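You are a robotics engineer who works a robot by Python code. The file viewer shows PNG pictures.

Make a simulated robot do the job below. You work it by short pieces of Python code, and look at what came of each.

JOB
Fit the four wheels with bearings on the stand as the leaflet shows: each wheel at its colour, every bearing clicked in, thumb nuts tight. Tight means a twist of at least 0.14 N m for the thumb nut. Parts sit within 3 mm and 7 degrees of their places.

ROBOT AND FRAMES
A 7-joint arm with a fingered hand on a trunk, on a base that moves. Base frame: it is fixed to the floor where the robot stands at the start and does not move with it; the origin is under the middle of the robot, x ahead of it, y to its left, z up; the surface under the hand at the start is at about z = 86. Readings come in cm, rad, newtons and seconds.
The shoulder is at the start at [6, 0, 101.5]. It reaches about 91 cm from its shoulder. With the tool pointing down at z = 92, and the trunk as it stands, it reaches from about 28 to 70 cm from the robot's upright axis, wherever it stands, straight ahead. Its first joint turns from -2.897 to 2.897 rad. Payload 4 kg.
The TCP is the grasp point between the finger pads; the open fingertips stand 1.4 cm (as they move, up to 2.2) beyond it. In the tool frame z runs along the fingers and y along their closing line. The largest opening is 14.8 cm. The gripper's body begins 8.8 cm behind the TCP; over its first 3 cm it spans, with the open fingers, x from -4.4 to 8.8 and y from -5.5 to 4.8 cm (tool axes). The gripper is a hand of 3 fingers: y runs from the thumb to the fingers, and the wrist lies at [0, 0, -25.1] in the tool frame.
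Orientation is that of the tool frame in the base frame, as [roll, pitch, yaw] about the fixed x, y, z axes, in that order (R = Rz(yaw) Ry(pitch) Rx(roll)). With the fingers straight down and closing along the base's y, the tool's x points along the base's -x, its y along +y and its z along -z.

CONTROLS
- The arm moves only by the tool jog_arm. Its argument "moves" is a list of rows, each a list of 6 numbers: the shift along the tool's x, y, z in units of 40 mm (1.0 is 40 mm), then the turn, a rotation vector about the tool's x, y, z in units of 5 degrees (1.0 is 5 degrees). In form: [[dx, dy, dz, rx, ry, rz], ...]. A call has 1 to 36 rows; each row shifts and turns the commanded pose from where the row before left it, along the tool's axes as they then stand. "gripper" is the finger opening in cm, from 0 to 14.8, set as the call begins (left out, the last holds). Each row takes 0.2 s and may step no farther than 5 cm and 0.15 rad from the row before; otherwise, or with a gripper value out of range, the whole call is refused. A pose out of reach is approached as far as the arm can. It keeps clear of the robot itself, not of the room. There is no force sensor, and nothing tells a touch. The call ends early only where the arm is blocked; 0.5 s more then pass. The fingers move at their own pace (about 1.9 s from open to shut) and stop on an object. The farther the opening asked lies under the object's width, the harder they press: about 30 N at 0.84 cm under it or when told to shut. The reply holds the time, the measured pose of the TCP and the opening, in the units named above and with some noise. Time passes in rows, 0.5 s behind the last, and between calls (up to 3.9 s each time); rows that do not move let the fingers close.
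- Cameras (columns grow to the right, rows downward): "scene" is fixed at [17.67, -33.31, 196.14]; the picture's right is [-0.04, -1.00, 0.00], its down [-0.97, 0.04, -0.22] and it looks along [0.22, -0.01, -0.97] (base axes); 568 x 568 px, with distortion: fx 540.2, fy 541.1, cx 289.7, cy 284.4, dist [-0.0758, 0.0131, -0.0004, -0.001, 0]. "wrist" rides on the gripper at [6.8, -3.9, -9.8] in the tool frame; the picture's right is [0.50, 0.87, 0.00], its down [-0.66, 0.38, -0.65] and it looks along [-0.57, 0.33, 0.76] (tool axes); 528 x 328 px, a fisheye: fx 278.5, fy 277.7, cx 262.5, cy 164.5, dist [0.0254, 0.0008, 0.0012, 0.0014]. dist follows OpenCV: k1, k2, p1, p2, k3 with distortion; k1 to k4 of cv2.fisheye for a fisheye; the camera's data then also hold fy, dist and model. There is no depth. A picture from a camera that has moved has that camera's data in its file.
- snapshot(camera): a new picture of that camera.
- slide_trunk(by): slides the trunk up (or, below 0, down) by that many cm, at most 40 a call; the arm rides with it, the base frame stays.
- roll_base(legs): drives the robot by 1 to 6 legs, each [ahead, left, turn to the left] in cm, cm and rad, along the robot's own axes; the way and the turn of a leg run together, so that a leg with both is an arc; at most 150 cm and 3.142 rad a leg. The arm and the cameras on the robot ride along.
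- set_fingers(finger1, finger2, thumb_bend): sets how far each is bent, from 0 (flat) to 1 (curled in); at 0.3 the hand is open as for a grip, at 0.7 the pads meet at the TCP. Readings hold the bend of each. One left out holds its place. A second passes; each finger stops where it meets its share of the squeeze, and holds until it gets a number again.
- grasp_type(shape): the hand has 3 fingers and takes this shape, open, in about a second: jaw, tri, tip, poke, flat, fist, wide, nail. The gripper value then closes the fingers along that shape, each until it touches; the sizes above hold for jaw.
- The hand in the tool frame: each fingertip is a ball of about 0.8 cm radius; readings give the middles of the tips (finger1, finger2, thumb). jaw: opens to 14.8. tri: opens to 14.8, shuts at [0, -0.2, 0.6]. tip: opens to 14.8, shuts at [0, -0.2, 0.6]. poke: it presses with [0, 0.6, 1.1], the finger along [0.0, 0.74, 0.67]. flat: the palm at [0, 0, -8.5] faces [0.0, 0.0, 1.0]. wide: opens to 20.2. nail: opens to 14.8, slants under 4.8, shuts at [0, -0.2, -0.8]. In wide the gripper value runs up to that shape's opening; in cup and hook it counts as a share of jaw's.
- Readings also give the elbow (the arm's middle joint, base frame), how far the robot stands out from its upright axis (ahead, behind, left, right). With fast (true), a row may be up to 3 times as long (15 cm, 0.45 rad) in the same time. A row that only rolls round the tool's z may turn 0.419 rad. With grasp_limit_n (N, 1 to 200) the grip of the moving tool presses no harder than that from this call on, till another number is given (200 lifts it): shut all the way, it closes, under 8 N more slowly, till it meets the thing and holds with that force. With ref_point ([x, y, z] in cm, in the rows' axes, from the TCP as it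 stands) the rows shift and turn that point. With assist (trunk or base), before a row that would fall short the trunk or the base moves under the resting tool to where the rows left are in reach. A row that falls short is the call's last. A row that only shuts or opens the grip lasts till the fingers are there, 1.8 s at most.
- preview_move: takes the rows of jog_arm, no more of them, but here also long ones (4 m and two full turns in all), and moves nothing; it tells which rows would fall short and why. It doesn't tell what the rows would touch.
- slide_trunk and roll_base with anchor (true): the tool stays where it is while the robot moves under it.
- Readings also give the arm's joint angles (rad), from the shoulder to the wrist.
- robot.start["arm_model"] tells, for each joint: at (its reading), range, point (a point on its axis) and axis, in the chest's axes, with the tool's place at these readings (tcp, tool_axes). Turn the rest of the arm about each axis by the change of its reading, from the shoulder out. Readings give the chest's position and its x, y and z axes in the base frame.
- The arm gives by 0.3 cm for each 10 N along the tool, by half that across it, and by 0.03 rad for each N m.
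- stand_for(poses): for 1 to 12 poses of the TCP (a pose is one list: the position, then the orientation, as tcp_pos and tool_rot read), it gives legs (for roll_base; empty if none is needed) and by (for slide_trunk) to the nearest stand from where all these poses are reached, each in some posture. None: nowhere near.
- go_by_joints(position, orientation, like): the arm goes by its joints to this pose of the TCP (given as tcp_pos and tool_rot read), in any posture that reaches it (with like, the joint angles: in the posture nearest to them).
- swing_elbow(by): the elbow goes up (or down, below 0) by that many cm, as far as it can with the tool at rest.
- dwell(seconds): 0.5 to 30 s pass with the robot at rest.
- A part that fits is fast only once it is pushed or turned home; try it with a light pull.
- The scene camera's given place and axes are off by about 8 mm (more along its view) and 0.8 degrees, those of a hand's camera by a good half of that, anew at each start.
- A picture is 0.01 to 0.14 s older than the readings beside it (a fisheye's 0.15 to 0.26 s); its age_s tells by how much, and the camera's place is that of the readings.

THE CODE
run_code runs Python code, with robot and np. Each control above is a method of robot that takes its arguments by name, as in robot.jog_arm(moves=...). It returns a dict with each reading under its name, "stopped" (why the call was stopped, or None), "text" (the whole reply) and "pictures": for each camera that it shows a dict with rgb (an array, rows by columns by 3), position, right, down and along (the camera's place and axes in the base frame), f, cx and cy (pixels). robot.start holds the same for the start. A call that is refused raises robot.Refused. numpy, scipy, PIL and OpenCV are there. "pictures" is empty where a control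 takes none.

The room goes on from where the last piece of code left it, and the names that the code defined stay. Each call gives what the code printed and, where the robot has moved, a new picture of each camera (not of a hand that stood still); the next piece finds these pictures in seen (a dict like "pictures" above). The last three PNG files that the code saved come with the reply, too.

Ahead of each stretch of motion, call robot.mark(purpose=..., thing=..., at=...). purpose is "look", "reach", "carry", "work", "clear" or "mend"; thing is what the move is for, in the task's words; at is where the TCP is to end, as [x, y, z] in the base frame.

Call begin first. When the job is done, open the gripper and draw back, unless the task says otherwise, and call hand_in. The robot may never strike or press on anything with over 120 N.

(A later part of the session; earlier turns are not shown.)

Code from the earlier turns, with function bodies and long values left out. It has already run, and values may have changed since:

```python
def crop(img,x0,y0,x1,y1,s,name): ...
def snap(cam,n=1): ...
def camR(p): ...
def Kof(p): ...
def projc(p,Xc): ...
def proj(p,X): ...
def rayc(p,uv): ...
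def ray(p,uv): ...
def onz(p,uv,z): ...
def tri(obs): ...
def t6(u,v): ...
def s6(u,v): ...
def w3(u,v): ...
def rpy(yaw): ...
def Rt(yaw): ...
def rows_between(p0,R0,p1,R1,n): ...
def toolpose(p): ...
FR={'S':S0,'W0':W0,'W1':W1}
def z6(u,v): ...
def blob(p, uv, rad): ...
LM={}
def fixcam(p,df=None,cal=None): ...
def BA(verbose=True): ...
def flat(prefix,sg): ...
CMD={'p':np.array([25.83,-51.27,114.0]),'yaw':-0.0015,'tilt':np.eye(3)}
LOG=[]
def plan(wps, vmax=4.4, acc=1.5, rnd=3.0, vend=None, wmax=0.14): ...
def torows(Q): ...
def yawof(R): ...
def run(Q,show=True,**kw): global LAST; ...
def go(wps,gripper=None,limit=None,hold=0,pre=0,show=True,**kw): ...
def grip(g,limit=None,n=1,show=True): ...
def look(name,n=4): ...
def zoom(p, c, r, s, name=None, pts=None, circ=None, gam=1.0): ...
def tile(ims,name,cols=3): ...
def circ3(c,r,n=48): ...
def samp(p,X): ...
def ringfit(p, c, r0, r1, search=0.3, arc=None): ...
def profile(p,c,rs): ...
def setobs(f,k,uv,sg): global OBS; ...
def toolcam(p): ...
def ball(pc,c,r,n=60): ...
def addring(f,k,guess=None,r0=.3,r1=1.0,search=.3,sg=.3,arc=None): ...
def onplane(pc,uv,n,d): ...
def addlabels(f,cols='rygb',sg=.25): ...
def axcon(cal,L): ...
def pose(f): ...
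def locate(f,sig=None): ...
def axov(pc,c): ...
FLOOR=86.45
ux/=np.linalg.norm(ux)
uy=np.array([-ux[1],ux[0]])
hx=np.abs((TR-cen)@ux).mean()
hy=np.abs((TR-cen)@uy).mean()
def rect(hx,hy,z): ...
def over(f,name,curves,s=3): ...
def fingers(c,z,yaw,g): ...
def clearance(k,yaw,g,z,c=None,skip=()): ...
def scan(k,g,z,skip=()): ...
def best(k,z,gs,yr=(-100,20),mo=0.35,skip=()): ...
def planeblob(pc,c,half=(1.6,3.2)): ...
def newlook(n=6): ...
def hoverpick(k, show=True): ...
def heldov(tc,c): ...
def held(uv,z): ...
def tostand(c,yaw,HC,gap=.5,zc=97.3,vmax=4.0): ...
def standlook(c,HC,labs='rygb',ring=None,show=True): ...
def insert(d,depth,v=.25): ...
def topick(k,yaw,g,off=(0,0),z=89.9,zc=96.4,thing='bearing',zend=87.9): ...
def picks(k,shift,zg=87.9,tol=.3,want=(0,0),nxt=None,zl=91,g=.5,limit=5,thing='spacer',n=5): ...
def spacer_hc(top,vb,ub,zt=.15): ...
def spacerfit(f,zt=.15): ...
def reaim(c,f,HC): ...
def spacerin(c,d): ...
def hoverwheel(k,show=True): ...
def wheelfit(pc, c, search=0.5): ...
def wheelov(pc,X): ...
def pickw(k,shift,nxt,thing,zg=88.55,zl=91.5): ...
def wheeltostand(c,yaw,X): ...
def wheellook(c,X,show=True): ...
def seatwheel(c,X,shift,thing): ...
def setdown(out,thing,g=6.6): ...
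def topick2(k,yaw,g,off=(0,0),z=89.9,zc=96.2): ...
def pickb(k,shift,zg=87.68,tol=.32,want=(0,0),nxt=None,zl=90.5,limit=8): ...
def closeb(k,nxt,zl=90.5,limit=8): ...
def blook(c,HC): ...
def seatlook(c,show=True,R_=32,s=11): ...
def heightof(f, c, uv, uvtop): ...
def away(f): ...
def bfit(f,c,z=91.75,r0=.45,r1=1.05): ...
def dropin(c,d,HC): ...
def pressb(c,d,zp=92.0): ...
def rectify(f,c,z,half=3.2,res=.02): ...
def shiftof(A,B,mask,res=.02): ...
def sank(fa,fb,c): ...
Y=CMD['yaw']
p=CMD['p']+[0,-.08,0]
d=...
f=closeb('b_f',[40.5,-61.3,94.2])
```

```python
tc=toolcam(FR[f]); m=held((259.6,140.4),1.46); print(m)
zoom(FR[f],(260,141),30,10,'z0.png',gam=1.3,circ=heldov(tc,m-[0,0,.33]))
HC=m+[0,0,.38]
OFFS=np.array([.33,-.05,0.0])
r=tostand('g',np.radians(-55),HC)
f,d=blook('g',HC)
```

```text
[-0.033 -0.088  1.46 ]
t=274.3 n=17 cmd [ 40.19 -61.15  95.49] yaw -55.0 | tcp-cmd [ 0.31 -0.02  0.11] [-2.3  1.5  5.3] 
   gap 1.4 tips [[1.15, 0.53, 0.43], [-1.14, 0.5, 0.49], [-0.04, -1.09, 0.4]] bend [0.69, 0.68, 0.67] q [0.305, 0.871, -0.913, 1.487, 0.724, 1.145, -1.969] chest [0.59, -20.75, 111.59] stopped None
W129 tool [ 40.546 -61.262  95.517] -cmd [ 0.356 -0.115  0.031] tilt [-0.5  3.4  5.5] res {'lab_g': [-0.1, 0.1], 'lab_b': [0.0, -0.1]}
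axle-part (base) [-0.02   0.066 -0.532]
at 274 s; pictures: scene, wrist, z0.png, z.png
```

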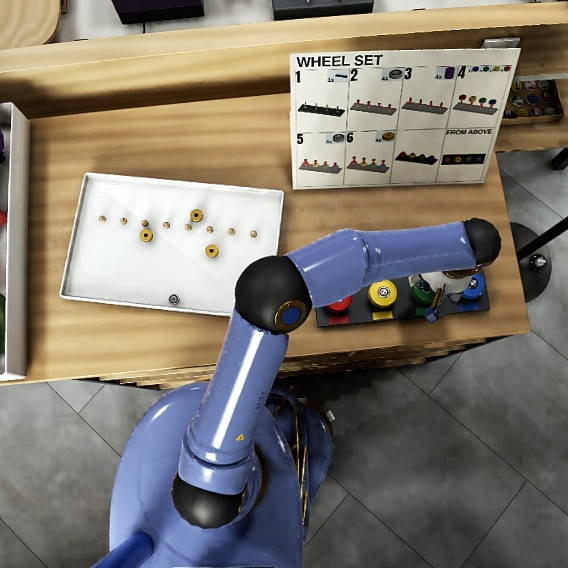

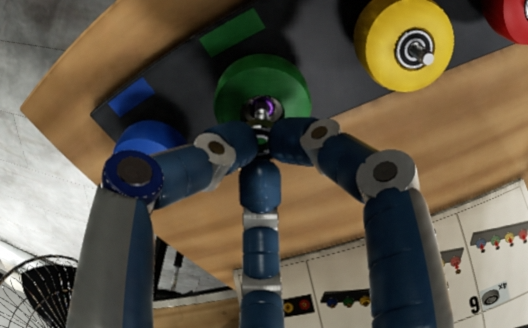

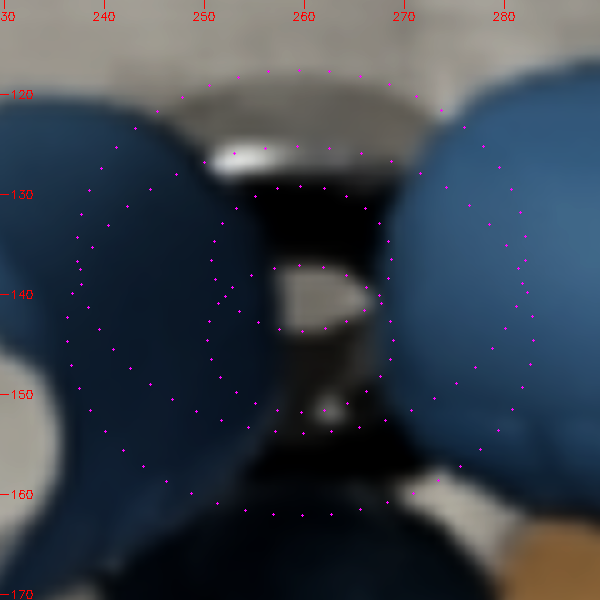

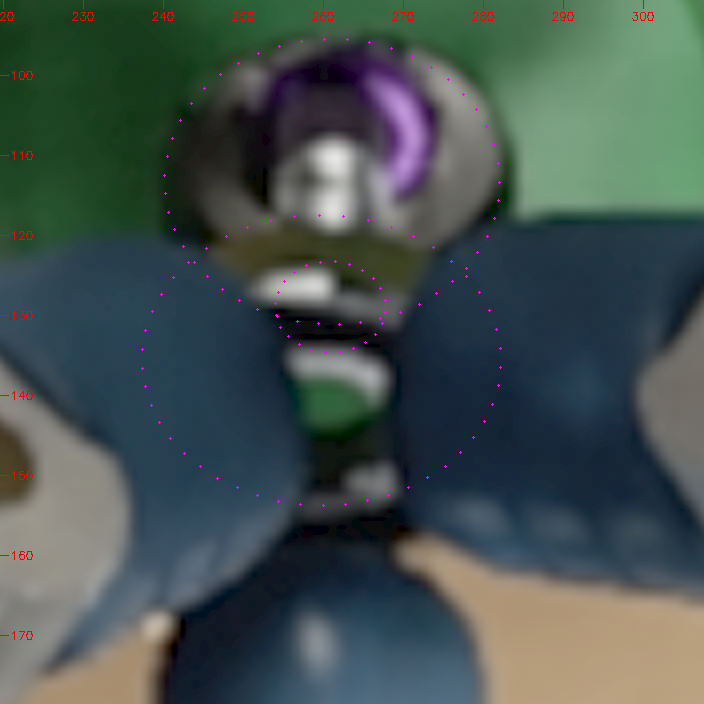

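```python
fA,d=dropin('g',d,HC)
```

```text
t=275.9 n=7 cmd [ 40.17 -61.09  94.15] yaw -55.0 | tcp-cmd [ 0.38 -0.11  0.11] [-2.3  1.5  5.3] 
   gap 1.42 tips [[1.14, 0.53, 0.39], [-1.14, 0.5, 0.49], [-0.04, -1.09, 0.4]] bend [0.69, 0.68, 0.67] q [0.312, 0.887, -0.897, 1.497, 0.735, 1.117, -1.976] chest [0.6, -20.76, 111.59] stopped None
W130 tool [ 40.57  -61.157  94.249] -cmd [ 0.399 -0.07   0.095] tilt [-2.8  5.   5.8] res {'lab_g': [0.1, 0.1], 'lab_b': [-0.2, -0.1]}
axle-part (base) [-0.042 -0.034  0.736]
t=277.1 n=2 cmd [ 40.17 -61.09  94.15] yaw -55.0 | tcp-cmd [ 0.38 -0.11  0.12] [-3.9  0.4  5.3] 
   gap 2.47 tips [[1.8, 1.06, 0.62], [-1.74, 1.17, 0.64], [0.01, -2.09, 0.66]] bend [0.63, 0.63, 0.63] q [0.312, 0.887, -0.897, 1.499, 0.735, 1.117, -1.976] chest [0.6, -20.76, 111.59] stopped None
W131 tool [ 40.564 -61.125  94.21 ] -cmd [ 0.393 -0.038  0.056] tilt [-2.9  4.9  6.1] res {'lab_g': [0.0, 0.1], 'lab_b': [-0.1, -0.1]}
axle-part (base) [-0.097 -0.149 -1.065]
at 277 s; pictures: scene, wrist, z0.png, z.png
```

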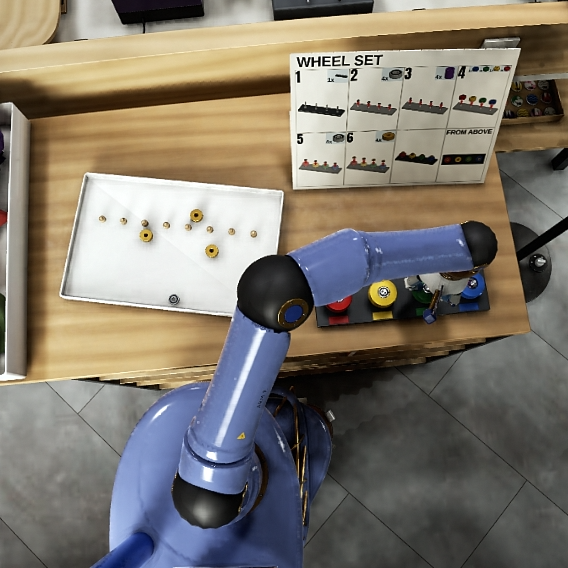

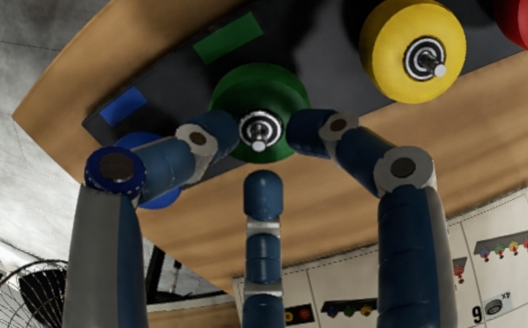

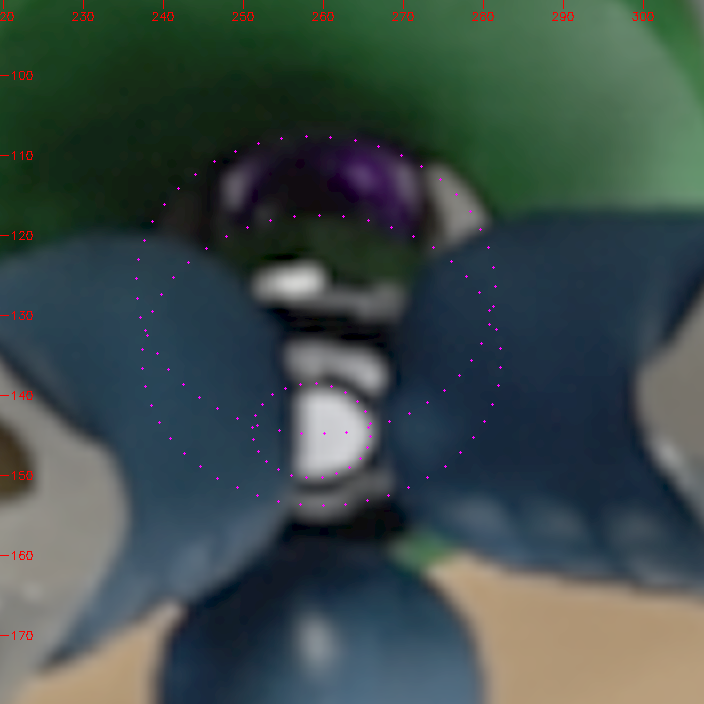

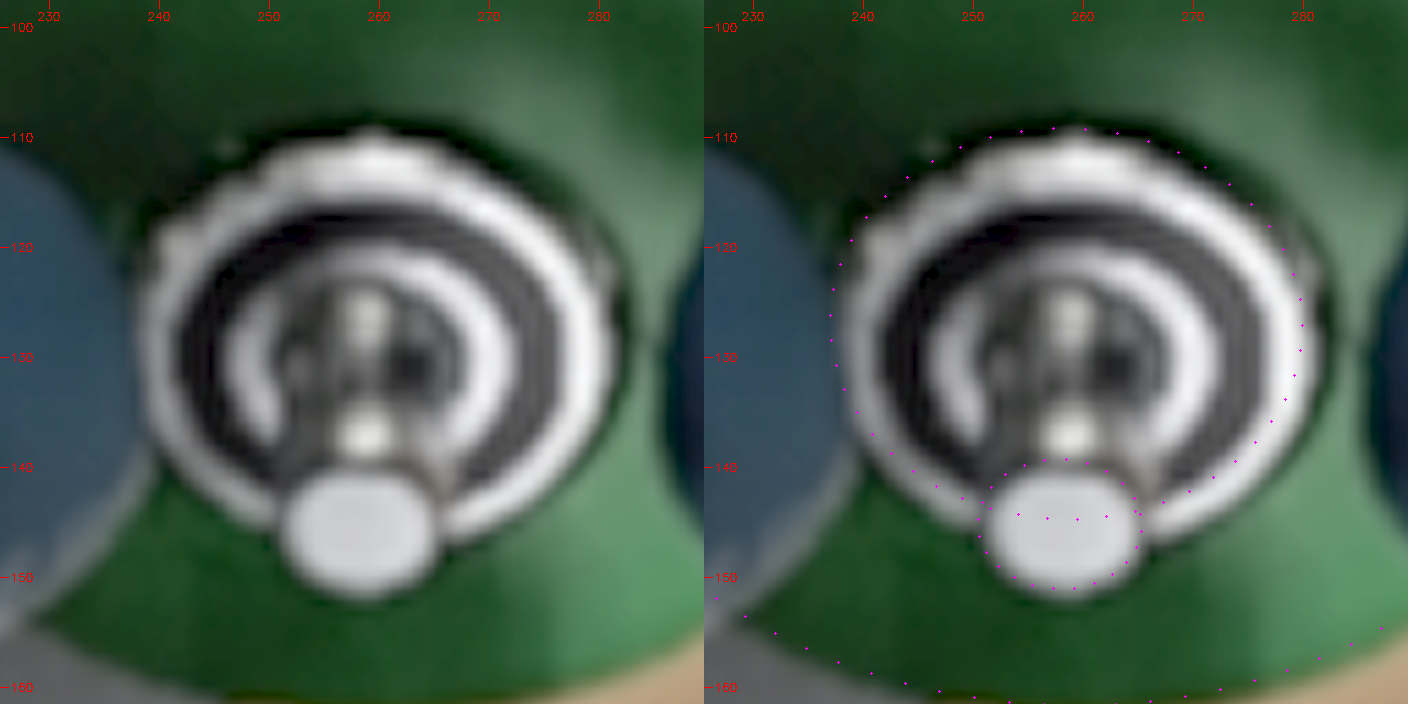

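```python
fB,d=pressb('g',d); sank(fA,fB,'g');
```

```text
t=278.5 n=5 cmd [ 39.98 -61.24  93.5 ] yaw -55.0 | tcp-cmd [ 0.37 -0.01  0.12] [-3.9  0.4  5.3] 
   gap 0.8 tips [[0.72, 0.48, 0.53], [-0.95, 0.51, 0.5], [-0.05, -1.0, 0.5]] bend [0.7, 0.69, 0.68] q [0.309, 0.904, -0.908, 1.504, 0.759, 1.112, -1.995] chest [0.58, -20.74, 111.63] stopped None
t=280.1 n=8 cmd [ 39.98 -61.24  92.  ] yaw -55.0 | tcp-cmd [0.4  0.01 1.04] [-8.3 -3.9  4.3] 
   gap 1.02 tips [[0.97, 0.44, 0.4], [-0.81, 0.54, 0.36], [-0.05, -1.0, 0.5]] bend [0.7, 0.7, 0.68] q [0.316, 0.911, -0.895, 1.506, 0.766, 1.093, -1.998] chest [0.5, -20.67, 111.6] stopped None
t=282.5 n=5 cmd [ 39.98 -61.24  94.3 ] yaw -55.0 | tcp-cmd [0.31 0.07 0.1 ] [-0.7  2.7  6.3] 
   gap 3.0 tips [[1.94, 1.14, 0.65], [-2.01, 1.1, 0.59], [0.04, -2.31, 0.56]] bend [0.62, 0.62, 0.62] q [0.311, 0.887, -0.904, 1.503, 0.74, 1.119, -1.984] chest [0.58, -20.91, 111.62] stopped None
W132 tool [ 40.33  -61.165  94.322] -cmd [0.351 0.075 0.022] tilt [-3.4  3.4  5.7] res {'lab_g': [0.1, 0.1], 'lab_b': [-0.1, -0.1]}
axle-part (base) [ 0.137 -0.108 -1.176]
bearing (array([-0.109,  0.013]), np.float64(0.9790552525029452)) wheel (array([-0.006, -0.029]), np.float64(0.9345678306885333)) tip (array([-0.005,  0.014]), np.float64(0.8896538094809491)) sank (cm) vs wheel 0.152 vs tip 0.153
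at 283 s; pictures: scene, wrist, z.png
```

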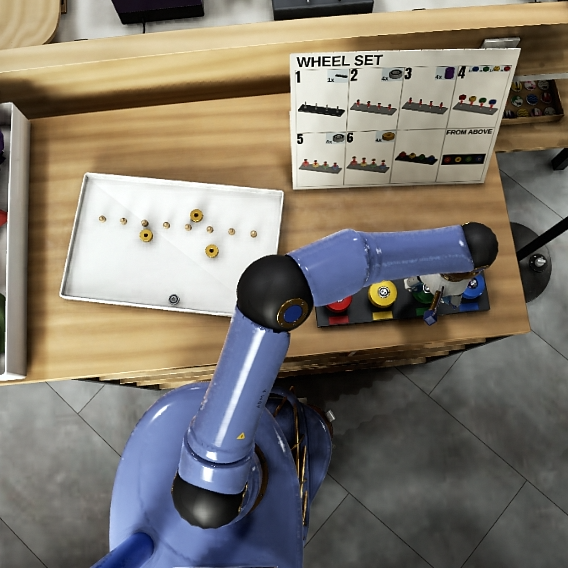

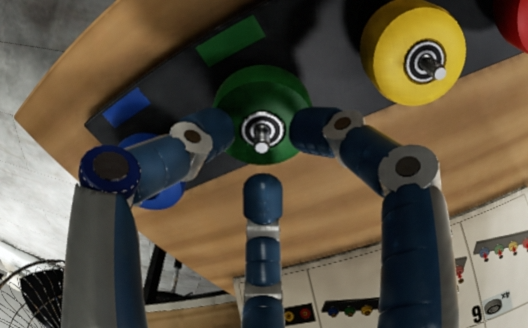

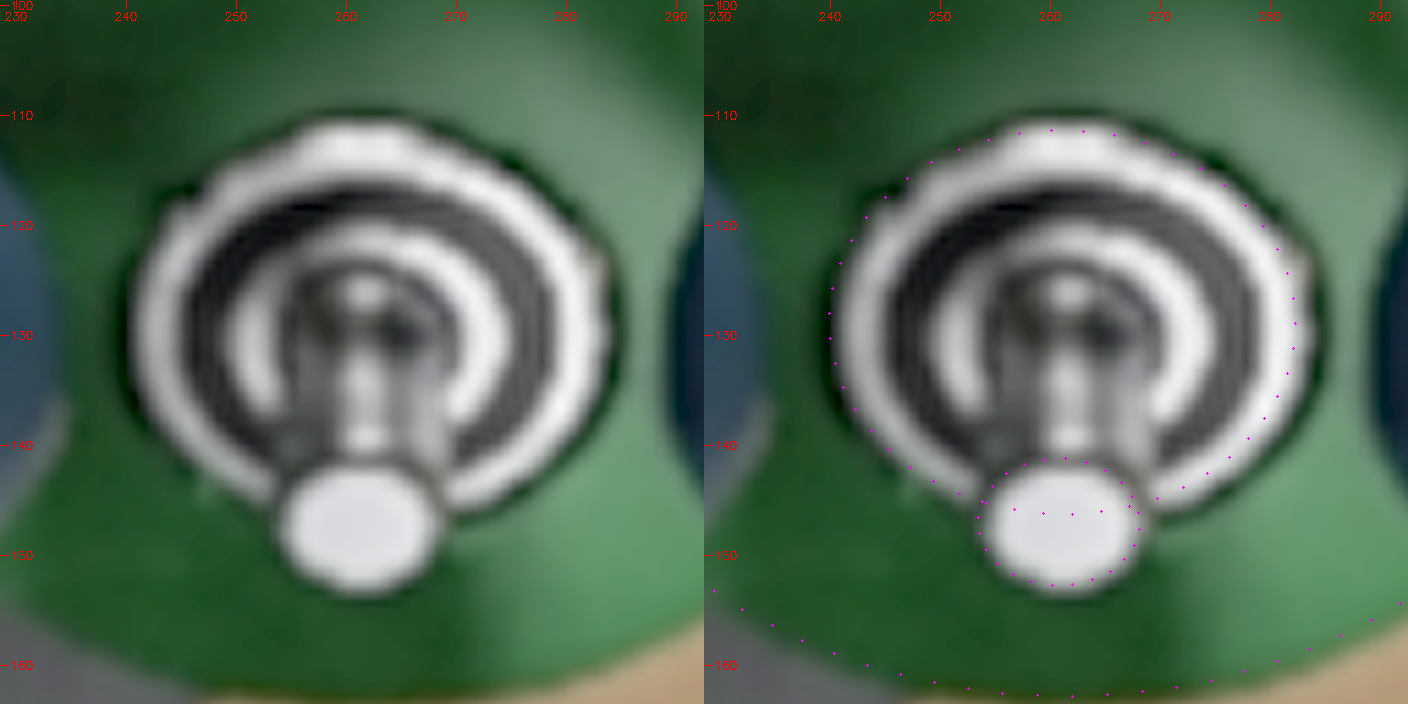

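```python
OFF=np.array([.15,0,0])
r=topick('b_b',np.radians(-38),None,off=(.65,-.09),zc=96.2)
d=hoverpick('b_b')
```

```text
t=286.6 n=20 cmd [41.2  -9.89 89.9 ] yaw -38.0 | tcp-cmd [ 0.17 -0.03  0.07] [ 2.5  0.6 -1.4] 
   gap 3.02 tips [[1.92, 1.14, 0.62], [-1.96, 1.24, 0.53], [0.04, -2.31, 0.56]] bend [0.62, 0.62, 0.62] q [-1.056, 0.597, -0.894, 2.19, 0.754, 0.7, -1.276] chest [0.57, -20.89, 111.55] stopped None
W133 b_b seen at [40.873 -9.803 87.181] fit 0.37 tool [41.457 -9.96  89.88 ] -cmd [ 0.261 -0.07  -0.02 ] part-tool [-0.584  0.157 -2.699]
at 287 s; pictures: scene, wrist, z.png
```

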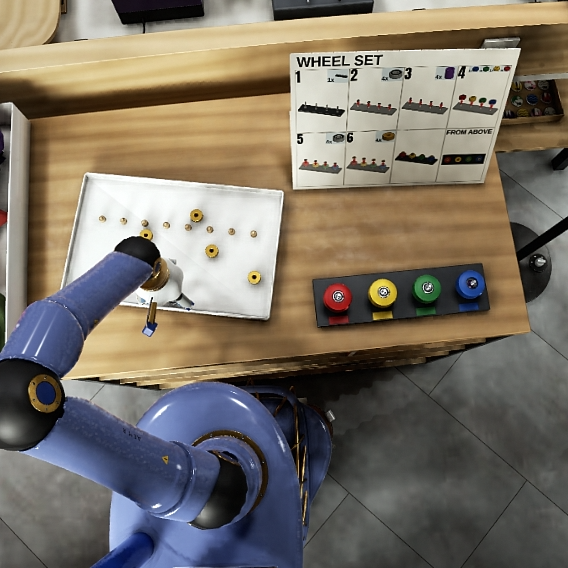

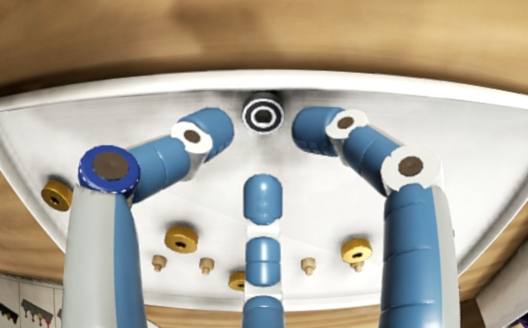

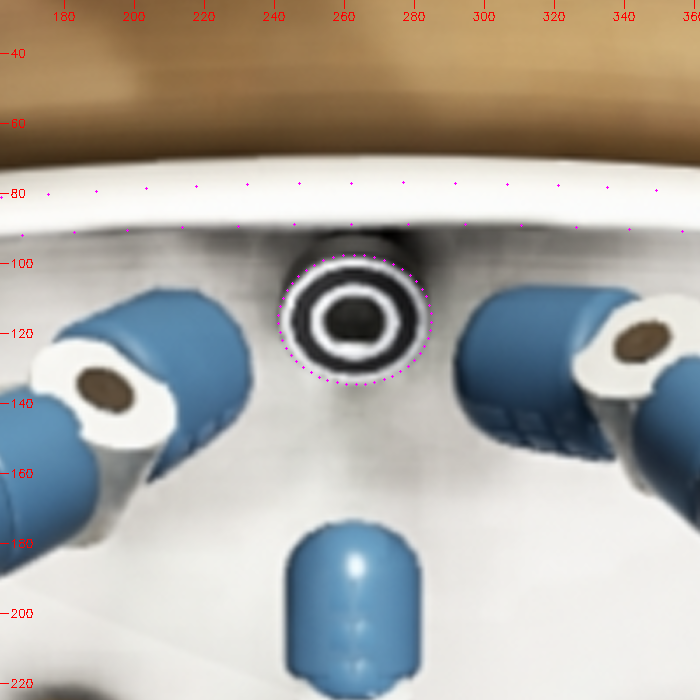

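```python
Y=CMD['yaw']; p=CMD['p']+[-.05,0,0]
r=go([(p[0],p[1],88.0,Y,.45)],hold=1)
d=hoverpick('b_b',False)
if -.8<d[0]<-.25 and abs(d[1])<.3:
    q=p+np.r_[d[:2]-[-.15,0.02],0]
    r=run([np.r_[p[:2],88.0,Y],np.r_[(p[:2]+q[:2])/2,87.95,Y],np.r_[q[:2],87.88,Y],np.r_[q[:2],87.78,Y]],gripper=2.1)
    d=hoverpick('b_b')
```

```text
t=287.9 n=6 cmd [41.15 -9.89 88.  ] yaw -38.0 | tcp-cmd [ 0.18 -0.12  0.07] [ 2.5  0.6 -1.4] 
   gap 3.07 tips [[1.92, 1.14, 0.62], [-1.96, 1.24, 0.53], [0.04, -2.31, 0.56]] bend [0.62, 0.62, 0.62] q [-1.007, 0.63, -0.834, 2.197, 0.805, 0.654, -1.319] chest [0.58, -20.89, 111.55] stopped None
W134 b_b seen at [40.587 -9.978 87.181] fit 0.53 tool [ 41.306 -10.142  87.948] -cmd [ 0.16  -0.252 -0.052] part-tool [-0.719  0.164 -0.766]
t=289.3 n=4 cmd [40.58 -9.75 87.78] yaw -38.0 | tcp-cmd [ 0.13 -0.12  0.19] [ 3.3 -0.  -1.4] 
   gap 2.1 tips [[1.34, 1.0, 0.54], [-1.29, 0.72, 0.46], [0.01, -1.63, 0.46]] bend [0.66, 0.67, 0.64] q [-1.037, 0.627, -0.855, 2.218, 0.824, 0.653, -1.33] chest [0.48, -20.75, 111.53] stopped None
W135 b_b seen at [40.669 -9.708 87.181] fit 0.68 tool [40.736 -9.763 87.96 ] -cmd [ 0.159 -0.017  0.18 ] part-tool [-0.068  0.055 -0.779]
at 289 s; pictures: scene, wrist, z.png
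```

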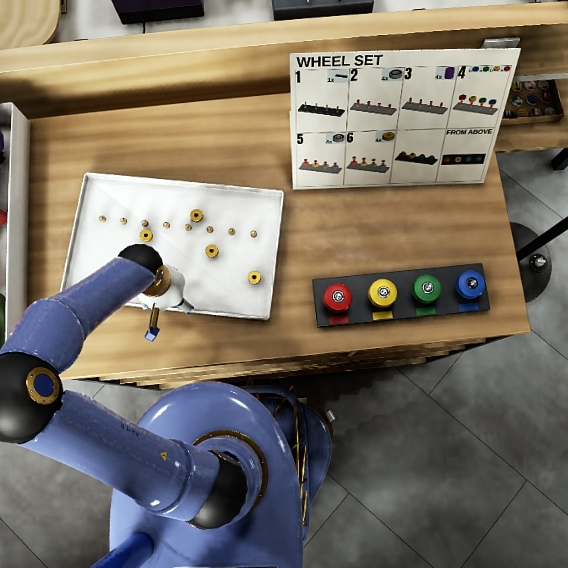

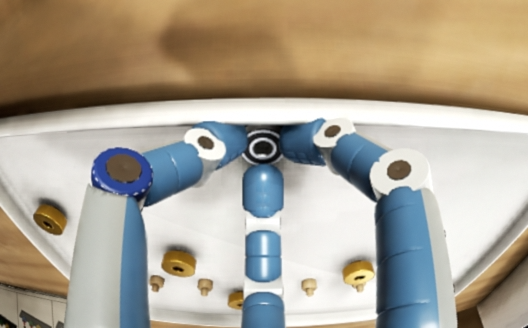

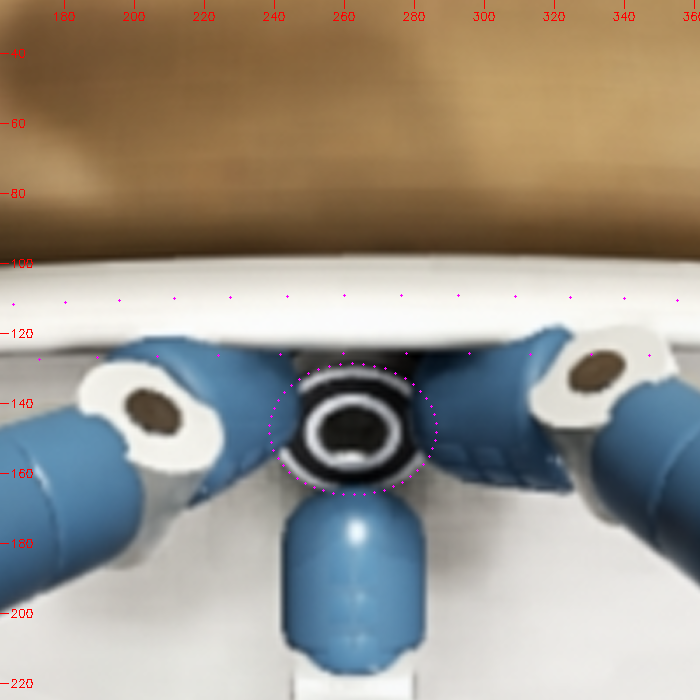

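```python
import inspect
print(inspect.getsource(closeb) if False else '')
f=closeb('b_b',[41.05,-70.25,94.2])
```

```text
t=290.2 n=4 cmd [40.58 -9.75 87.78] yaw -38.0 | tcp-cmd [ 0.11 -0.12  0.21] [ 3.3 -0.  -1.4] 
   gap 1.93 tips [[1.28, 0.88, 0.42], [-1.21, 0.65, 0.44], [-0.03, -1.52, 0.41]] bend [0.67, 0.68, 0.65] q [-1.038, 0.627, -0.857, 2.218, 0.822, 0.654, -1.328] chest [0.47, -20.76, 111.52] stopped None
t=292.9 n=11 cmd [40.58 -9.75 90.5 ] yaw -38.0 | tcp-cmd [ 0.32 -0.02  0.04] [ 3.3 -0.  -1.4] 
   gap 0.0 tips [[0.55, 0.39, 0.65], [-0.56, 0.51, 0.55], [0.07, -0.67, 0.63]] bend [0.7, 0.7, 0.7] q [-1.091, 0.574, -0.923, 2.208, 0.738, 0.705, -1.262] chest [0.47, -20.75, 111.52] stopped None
at 293 s; pictures: scene, wrist, z.png
```

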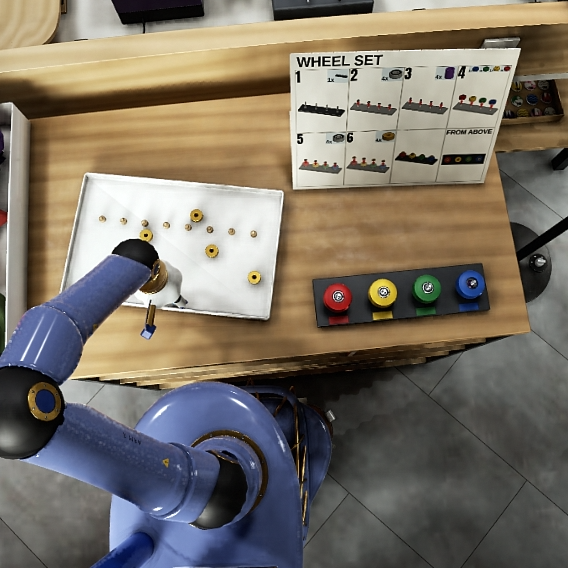

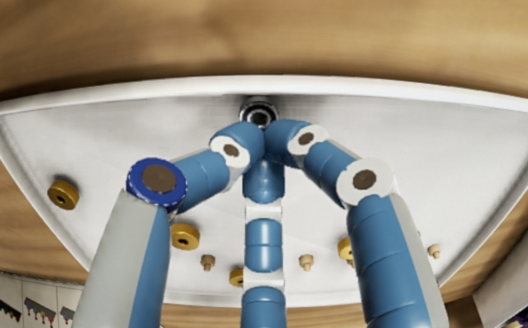

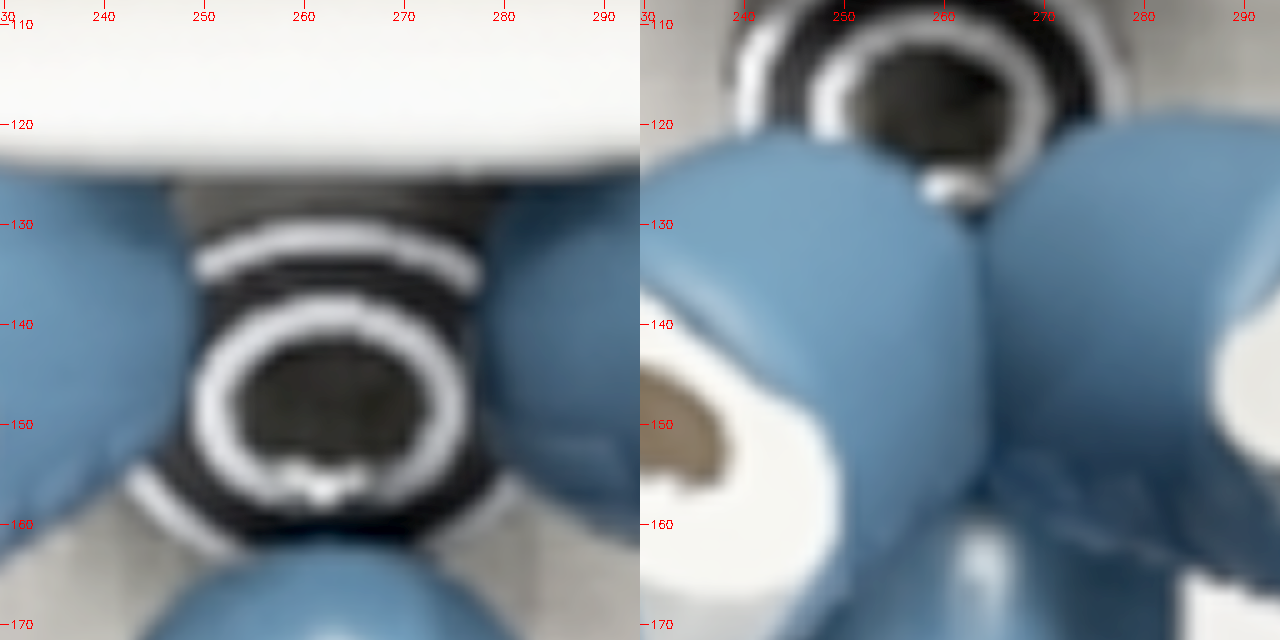

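```python
import inspect
d=hoverpick('b_b')
for p,y,r in LOG:
    if p[2]<91 and p[1]>-35 and r['finger_gap']<4: print(r['clock'],p.round(2),round(np.degrees(y)),(np.array(r['tcp_pos'])-p).round(2),r['finger_gap'],[t[2] for t in r['fingertips']],r['bend'])
print(hx,hy,FLOOR); print(rect(hx-.25,hy-.25,87.8)[::len(rect(hx-.25,hy-.25,87.8))//4])
```

```text
W138 b_b seen at [40.255 -9.767 87.181] fit 1.51 tool [40.844 -9.9   90.251] -cmd [ 0.267 -0.154 -0.249] part-tool [-0.589  0.133 -3.069]
9.8 [48.35 -8.05 87.95] 0 [0.03 0.05 0.1 ] 3.15 [0.61, 0.61, 0.6] [0.62, 0.62, 0.61]
11.8 [ 44.78 -12.17  89.6 ] -35 [ 0.15 -0.04 -0.07] 3.84 [0.64, 0.6, 0.63] [0.6, 0.6, 0.6]
12.9 [ 44.79 -12.2   88.  ] -35 [0.09 0.11 0.04] 3.84 [0.64, 0.6, 0.63] [0.6, 0.6, 0.6]
13.6 [ 44.76 -12.24  87.7 ] -35 [0.19 0.05 0.3 ] 3.87 [0.46, 0.6, 0.63] [0.6, 0.6, 0.6]
14.4 [ 44.76 -12.24  87.7 ] -35 [-0.05 -0.05  0.32] 2.6 [0.62, 0.57, 0.7] [0.63, 0.64, 0.63]
28.1 [ 39.82 -26.41  89.9 ] -55 [ 0.09 -0.02 -0.08] 2.93 [0.62, 0.61, 0.57] [0.62, 0.62, 0.62]
29.4 [ 39.76 -26.41  87.8 ] -55 [0.07 0.06 0.24] 2.96 [0.62, 0.61, 0.57] [0.62, 0.62, 0.62]
30.9 [ 39.76 -26.41  87.8 ] -55 [ 0.1  -0.01  0.16] 1.62 [0.49, 0.61, 0.56] [0.67, 0.67, 0.65]
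40.9 [ 57.15 -29.34  89.9 ] -68 [ 0.08 -0.09  0.16] 2.95 [0.59, 0.65, 0.64] [0.62, 0.62, 0.62]
42.2 [ 57.08 -29.54  87.8 ] -68 [0.06 0.02 0.37] 2.96 [0.64, 0.65, 0.64] [0.62, 0.62, 0.62]
43.4 [ 57.08 -29.54  87.8 ] -68 [0.06 0.06 0.36] 1.58 [0.64, 0.51, 0.62] [0.66, 0.66, 0.66]
55.7 [54.97 -7.83 89.9 ] -95 [0.05 0.14 0.  ] 3.17 [0.48, 0.62, 0.59] [0.61, 0.62, 0.62]
57.0 [54.85 -8.05 87.8 ] -95 [0.22 0.02 0.21] 3.18 [0.63, 0.62, 0.59] [0.62, 0.62, 0.61]
58.5 [54.85 -8.05 87.8 ] -95 [0.03 0.17 0.16] 1.69 [0.53, 0.49, 0.62] [0.67, 0.66, 0.65]
70.9 [ 50.8  -22.98  90.2 ] -55 [-0.01  0.15  0.12] 2.42 [0.64, 0.52, 0.59] [0.64, 0.64, 0.63]
72.3 [ 50.77 -23.03  87.9 ] -55 [0.14 0.1  0.08] 2.42 [0.64, 0.52, 0.59] [0.64, 0.64, 0.63]
74.0 [ 50.77 -23.03  87.9 ] -55 [0.13 0.1  0.06] 1.05 [0.47, 0.56, 0.54] [0.68, 0.68, 0.67]
85.4 [45.94 -4.   90.2 ] -55 [ 0.08 -0.05 -0.12] 2.33 [0.63, 0.52, 0.61] [0.64, 0.64, 0.64]
86.6 [46.11 -3.88 87.9 ] -55 [0.21 0.15 0.05] 2.36 [0.49, 0.52, 0.61] [0.64, 0.64, 0.64]
88.0 [46.11 -3.88 87.9 ] -55 [0.2  0.14 0.03] 1.18 [0.49, 0.59, 0.48] [0.69, 0.68, 0.67]
100.2 [58.23 -8.02 90.2 ] -32 [0.12 0.11 0.06] 2.14 [0.57, 0.51, 0.6] [0.65, 0.65, 0.65]
101.6 [58.23 -8.22 88.05] -32 [ 0.22  0.05 -0.06] 2.14 [0.57, 0.51, 0.6] [0.65, 0.65, 0.65]
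103.2 [58.23 -8.22 88.05] -32 [ 0.23  0.07 -0.03] 0.85 [0.6, 0.53, 0.62] [0.67, 0.68, 0.68]
116.7 [ 63.41 -10.33  90.2 ] -83 [0.29 0.23 0.01] 1.97 [0.56, 0.59, 0.62] [0.64, 0.64, 0.65]
118.1 [ 63.22 -10.55  87.92] -83 [0.01 0.1  0.2 ] 1.98 [0.56, 0.59, 0.62] [0.64, 0.64, 0.65]
119.3 [ 63.22 -10.55  87.92] -83 [0.11 0.06 0.1 ] 1.0 [0.53, 0.57, 0.49] [0.69, 0.68, 0.67]
215.8 [61.41  8.31 89.9 ] -8 [ 0.02 -0.15 -0.11] 3.2 [0.6, 0.64, 0.6] [0.61, 0.62, 0.61]
217.2 [61.44  8.46 87.8 ] -8 [0.27 0.07 0.25] 3.22 [0.6, 0.59, 0.65] [0.62, 0.62, 0.61]
218.7 [61.44  8.46 87.8 ] -8 [0.12 0.15 0.31] 1.49 [0.59, 0.49, 0.54] [0.64, 0.67, 0.66]
221.6 [61.12  8.21 89.9 ] -8 [ 0.09 -0.13 -0.06] 3.1 [0.68, 0.57, 0.61] [0.62, 0.61, 0.62]
222.9 [61.07  8.21 87.68] -8 [ 0.12 -0.06  0.38] 3.16 [0.68, 0.57, 0.61] [0.62, 0.61, 0.62]
224.2 [61.07  8.21 87.68] -8 [ 0.25 -0.5   0.53] 1.14 [0.55, 0.58, 0.77] [0.64, 0.64, 0.68]
227.0 [61.07  8.21 90.5 ] -8 [ 0.19 -0.15 -0.11] 0.93 [0.52, 0.35, 0.4] [0.67, 0.67, 0.69]
243.4 [ 63.28 -13.63  89.9 ] -98 [ 0.24 -0.08  0.  ] 3.16 [0.53, 0.63, 0.64] [0.62, 0.62, 0.62]
245.1 [ 63.23 -13.71  87.75] -98 [0.23 0.02 0.26] 3.08 [0.62, 0.63, 0.64] [0.62, 0.62, 0.62]
246.4 [ 63.23 -13.71  87.75] -98 [-0.13  0.17  0.35] 1.28 [0.59, 0.54, 0.83] [0.65, 0.65, 0.68]
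248.8 [ 63.23 -13.71  90.5 ] -98 [ 0.05 -0.11  0.06] 1.1 [0.55, 0.51, 0.52] [0.67, 0.67, 0.69]
263.9 [ 61.16 -28.73  89.9 ] -98 [0.2  0.04 0.  ] 3.03 [0.59, 0.64, 0.59] [0.62, 0.62, 0.62]
265.3 [ 61.16 -28.81  88.  ] -98 [0.14 0.06 0.12] 3.03 [0.59, 0.65, 0.59] [0.62, 0.62, 0.62]
266.8 [ 61.57 -28.85  87.78] -98 [ 0.15 -0.08  0.25] 2.12 [0.43, 0.43, 0.6] [0.65, 0.65, 0.64]
268.2 [ 61.57 -28.85  87.78] -98 [ 0.26 -0.07  0.27] 1.56 [0.56, 0.46, 0.57] [0.66, 0.67, 0.66]
270.9 [ 61.57 -28.85  90.5 ] -98 [ 0.18  0.12 -0.02] 1.39 [0.43, 0.49, 0.4] [0.69, 0.68, 0.67]
286.6 [41.2  -9.89 89.9 ] -38 [ 0.17 -0.03  0.07] 3.02 [0.62, 0.53, 0.56] [0.62, 0.62, 0.62]
287.9 [41.15 -9.89 88.  ] -38 [ 0.18 -0.12  0.07] 3.07 [0.62, 0.53, 0.56] [0.62, 0.62, 0.62]
289.3 [40.58 -9.75 87.78] -38 [ 0.13 -0.12  0.19] 2.1 [0.54, 0.46, 0.46] [0.66, 0.67, 0.64]
290.2 [40.58 -9.75 87.78] -38 [ 0.11 -0.12  0.21] 1.93 [0.42, 0.44, 0.41] [0.67, 0.68, 0.65]
292.9 [40.58 -9.75 90.5 ] -38 [ 0.32 -0.02  0.04] 0.0 [0.65, 0.55, 0.63] [0.7, 0.7, 0.7]
13.842670894752612 21.798919298378426 86.45
[[ 69.144   9.847  87.8  ]
 [ 63.235 -32.843  87.8  ]
 [ 36.306 -29.116  87.8  ]
 [ 42.215  13.575  87.8  ]]
at 293 s; pictures: z.png
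```

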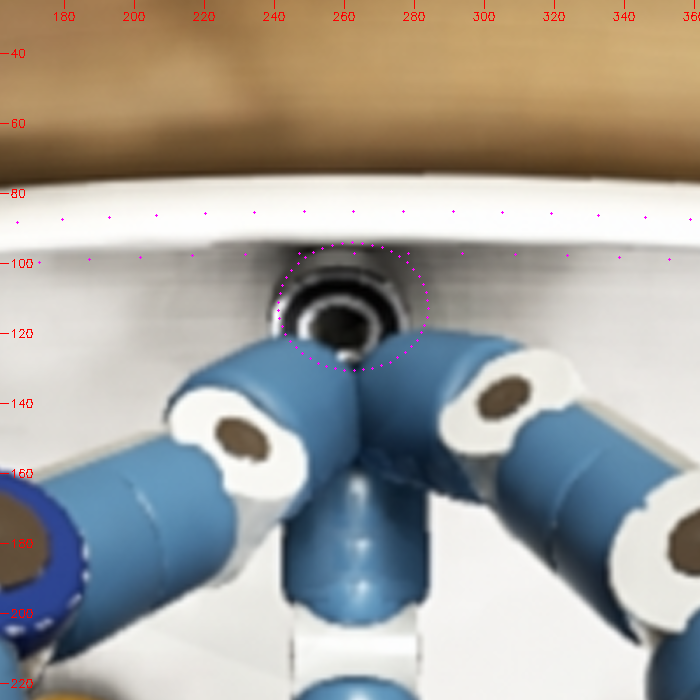

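```python
for p,y,r in LOG:
    if p[2]<91 and p[1]>-35 and r['finger_gap']<4 and (r['clock']<60 or r['clock']>210): 
        T=np.array(r['fingertips']); print(r['clock'],p[2].round(2),(np.array(r['tcp_pos'])-p)[2].round(2),r['finger_gap'],T.tolist(),np.hypot(T[:,0],T[:,1]).round(2))
f='W138'; pc=fixcam(FR[f]); X=onz(pc,(259.2,118.6),87.17); print(X,pose(f)[0])
for uv in [(230,94.5),(262,94.5),(300,94.5)]: print('floor edge',onz(pc,uv,86.47), 'dist',(onz(pc,uv,86.47)-X)[:2]@ux)
zoom(FR[f],(260,112),40,9,'z.png',gam=.6,circ=[proj(pc,circ3(X,1.1)),proj(pc,circ3(X,.6))])
print(ux,uy)
```

```text
9.8 87.95 0.1 3.15 [[1.9, 1.15, 0.61], [-1.98, 1.26, 0.61], [0.01, -2.41, 0.6]] [2.22 2.35 2.41]
11.8 89.6 -0.07 3.84 [[2.26, 1.41, 0.64], [-2.3, 1.29, 0.6], [-0.07, -2.7, 0.63]] [2.66 2.64 2.7 ]
12.9 88.0 0.04 3.84 [[2.26, 1.41, 0.64], [-2.3, 1.29, 0.6], [-0.07, -2.7, 0.63]] [2.66 2.64 2.7 ]
13.6 87.7 0.3 3.87 [[2.29, 1.4, 0.46], [-2.3, 1.29, 0.6], [-0.07, -2.7, 0.63]] [2.68 2.64 2.7 ]
14.4 87.7 0.32 2.6 [[1.96, 1.06, 0.62], [-1.7, 0.96, 0.57], [-0.06, -2.33, 0.7]] [2.23 1.95 2.33]
28.1 89.9 -0.08 2.93 [[1.95, 1.14, 0.62], [-2.02, 1.17, 0.61], [0.02, -2.31, 0.57]] [2.26 2.33 2.31]
29.4 87.8 0.24 2.96 [[1.95, 1.14, 0.62], [-2.02, 1.17, 0.61], [0.02, -2.31, 0.57]] [2.26 2.33 2.31]
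30.9 87.8 0.16 1.62 [[1.31, 0.72, 0.49], [-1.23, 0.64, 0.61], [-0.06, -1.83, 0.56]] [1.49 1.39 1.83]
40.9 89.9 0.16 2.95 [[2.05, 1.25, 0.59], [-2.13, 1.15, 0.65], [-0.01, -2.32, 0.64]] [2.4  2.42 2.32]
42.2 87.8 0.37 2.96 [[2.04, 1.07, 0.64], [-2.13, 1.15, 0.65], [-0.01, -2.32, 0.64]] [2.3  2.42 2.32]
43.4 87.8 0.36 1.58 [[1.35, 0.65, 0.64], [-1.4, 0.8, 0.51], [-0.05, -1.46, 0.62]] [1.5  1.61 1.46]
55.7 89.9 0.0 3.17 [[2.07, 1.18, 0.48], [-2.18, 1.22, 0.62], [-0.04, -2.4, 0.59]] [2.38 2.5  2.4 ]
57.0 87.8 0.21 3.18 [[2.04, 1.18, 0.63], [-2.18, 1.22, 0.62], [-0.04, -2.4, 0.59]] [2.36 2.5  2.4 ]
58.5 87.8 0.16 1.69 [[1.34, 0.75, 0.53], [-1.27, 0.77, 0.49], [0.02, -1.68, 0.62]] [1.54 1.49 1.68]
215.8 89.9 -0.11 3.2 [[2.04, 1.18, 0.6], [-2.05, 1.13, 0.64], [0.07, -2.4, 0.6]] [2.36 2.34 2.4 ]
217.2 87.8 0.25 3.22 [[2.06, 1.22, 0.6], [-2.05, 1.05, 0.59], [0.02, -2.23, 0.65]] [2.39 2.3  2.23]
218.7 87.8 0.31 1.49 [[1.52, 0.94, 0.59], [-1.22, 0.65, 0.49], [0.0, -1.29, 0.54]] [1.79 1.38 1.29]
221.6 89.9 -0.06 3.1 [[2.18, 1.23, 0.68], [-2.1, 1.17, 0.57], [0.01, -2.43, 0.61]] [2.5  2.4  2.43]
222.9 87.68 0.38 3.16 [[2.18, 1.23, 0.68], [-2.1, 1.17, 0.57], [0.01, -2.43, 0.61]] [2.5  2.4  2.43]
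224.2 87.68 0.53 1.14 [[1.65, 0.85, 0.55], [-1.6, 0.89, 0.58], [0.09, -1.45, 0.77]] [1.86 1.83 1.45]
227.0 90.5 -0.11 0.93 [[1.3, 0.58, 0.52], [-1.28, 0.57, 0.35], [-0.02, -0.59, 0.4]] [1.42 1.4  0.59]
243.4 89.9 0.0 3.16 [[1.98, 1.16, 0.53], [-1.96, 1.09, 0.63], [0.01, -2.29, 0.64]] [2.29 2.24 2.29]
245.1 87.75 0.26 3.08 [[2.03, 1.18, 0.62], [-2.0, 1.13, 0.63], [0.01, -2.29, 0.64]] [2.35 2.3  2.29]
246.4 87.75 0.35 1.28 [[1.53, 0.86, 0.59], [-1.49, 0.89, 0.54], [-0.04, -1.6, 0.83]] [1.76 1.74 1.6 ]
248.8 90.5 0.06 1.1 [[1.31, 0.69, 0.55], [-1.19, 0.64, 0.51], [-0.04, -0.7, 0.52]] [1.48 1.35 0.7 ]
263.9 89.9 0.0 3.03 [[2.01, 1.22, 0.59], [-2.03, 1.22, 0.64], [-0.04, -2.4, 0.59]] [2.35 2.37 2.4 ]
265.3 88.0 0.12 3.03 [[2.01, 1.22, 0.59], [-2.01, 1.11, 0.65], [-0.04, -2.4, 0.59]] [2.35 2.3  2.4 ]
266.8 87.78 0.25 2.12 [[1.57, 0.79, 0.43], [-1.56, 0.7, 0.43], [-0.04, -1.72, 0.6]] [1.76 1.71 1.72]
268.2 87.78 0.27 1.56 [[1.43, 0.72, 0.56], [-1.31, 0.6, 0.46], [-0.04, -1.55, 0.57]] [1.6  1.44 1.55]
270.9 90.5 -0.02 1.39 [[1.15, 0.53, 0.43], [-1.14, 0.5, 0.49], [-0.04, -1.09, 0.4]] [1.27 1.24 1.09]
286.6 89.9 0.07 3.02 [[1.92, 1.14, 0.62], [-1.96, 1.24, 0.53], [0.04, -2.31, 0.56]] [2.23 2.32 2.31]
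287.9 88.0 0.07 3.07 [[1.92, 1.14, 0.62], [-1.96, 1.24, 0.53], [0.04, -2.31, 0.56]] [2.23 2.32 2.31]
289.3 87.78 0.19 2.1 [[1.34, 1.0, 0.54], [-1.29, 0.72, 0.46], [0.01, -1.63, 0.46]] [1.67 1.48 1.63]
290.2 87.78 0.21 1.93 [[1.28, 0.88, 0.42], [-1.21, 0.65, 0.44], [-0.03, -1.52, 0.41]] [1.55 1.37 1.52]
292.9 90.5 0.04 0.0 [[0.55, 0.39, 0.65], [-0.56, 0.51, 0.55], [0.07, -0.67, 0.63]] [0.67 0.76 0.67]
[[40.584 -9.986 87.17 ]] [40.844 -9.9   90.251]
Traceback (most recent call last):
  File "code111", line 5, in <module>
    for uv in [(230,94.5),(262,94.5),(300,94.5)]: print('floor edge',onz(pc,uv,86.47), 'dist',(onz(pc,uv,86.47)-X)[:2]@ux)
                                                                                              ~~~~~~~~~~~~~~~~~~~~~~~~^~~
ValueError: matmul: Input operand 1 has a mismatch in its core dimension 0, with gufunc signature (n?,k),(k,m?)->(n?,m?) (size 2 is different from 3)
at 293 s; pictures: none, as the robot has not moved
```

```python
LM['b_b']=np.array([40.64,-9.95,87.17])
Y=CMD['yaw']
robot.mark(purpose='mend',thing='bearing',at=[41.28,-10.03,88.0])
go([(41.13,-10.03,89.7,Y,.25)],gripper=3.05,hold=2)
print(LAST['finger_gap'])
if LAST['finger_gap']>2.85:
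    go([(41.13,-10.03,87.66,Y,.45)],hold=1,rnd=0)
f=newlook(6); pc=fixcam(FR[f]); zoom(FR[f],(262,135),60,7,'z.png',gam=.7,circ=[proj(pc,circ3(LM['b_b'],1.1))]); print(pose(f)[0])
```

```text
t=294.4 n=7 cmd [ 41.13 -10.03  89.7 ] yaw -38.0 | tcp-cmd [ 0.19 -0.12 -0.04] [ 2.5  0.6 -1.4] 
   gap 3.14 tips [[1.98, 1.15, 0.6], [-1.98, 1.21, 0.58], [0.0, -2.28, 0.61]] bend [0.62, 0.62, 0.62] q [-1.054, 0.597, -0.894, 2.197, 0.761, 0.695, -1.288] chest [0.47, -20.75, 111.52] stopped None
3.14
t=295.7 n=6 cmd [ 41.13 -10.03  87.66] yaw -38.0 | tcp-cmd [ 0.15 -0.13  0.24] [ 2.5  0.6 -1.4] 
   gap 3.21 tips [[1.98, 1.15, 0.6], [-1.89, 1.15, 0.5], [0.0, -2.28, 0.61]] bend [0.62, 0.62, 0.61] q [-1.007, 0.63, -0.836, 2.201, 0.808, 0.653, -1.326] chest [0.43, -20.76, 111.55] stopped None
[ 41.149 -10.155  88.008]
at 296 s; pictures: scene, wrist, z.png
```

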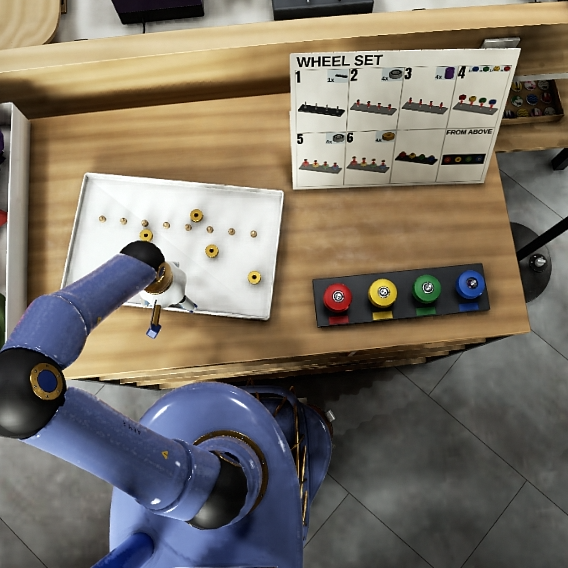

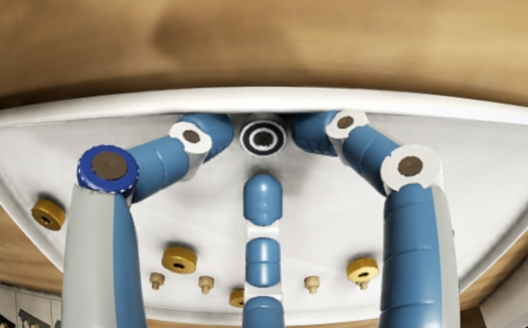

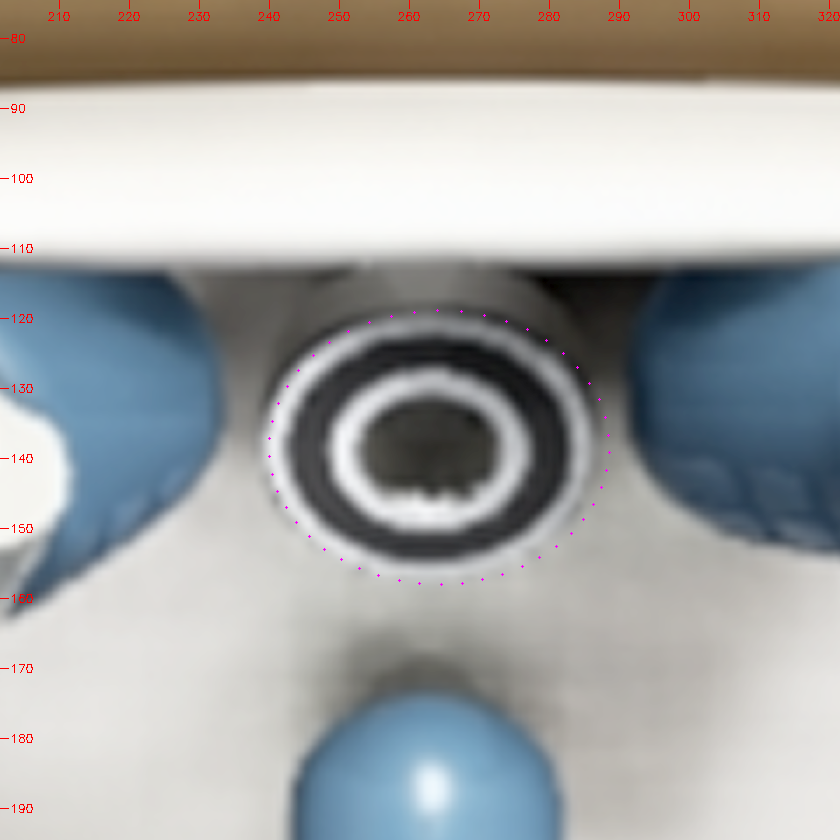

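```python
grip(0,limit=8,n=4); f0=newlook(4); zoom(FR[f0],(262,140),45,8,'z.png',gam=.7)
```

```text
t=297.0 n=4 cmd [ 41.13 -10.03  87.66] yaw -38.0 | tcp-cmd [ 0.09 -0.24  0.32] [-4.7  6.3 -3.4] 
   gap 1.51 tips [[1.52, 0.87, 0.57], [-1.15, 0.64, 0.65], [-0.03, -1.94, 0.73]] bend [0.65, 0.67, 0.65] q [-1.016, 0.632, -0.845, 2.199, 0.796, 0.661, -1.314] chest [0.5, -20.87, 111.54] stopped None
at 297 s; pictures: scene, wrist, z.png
```

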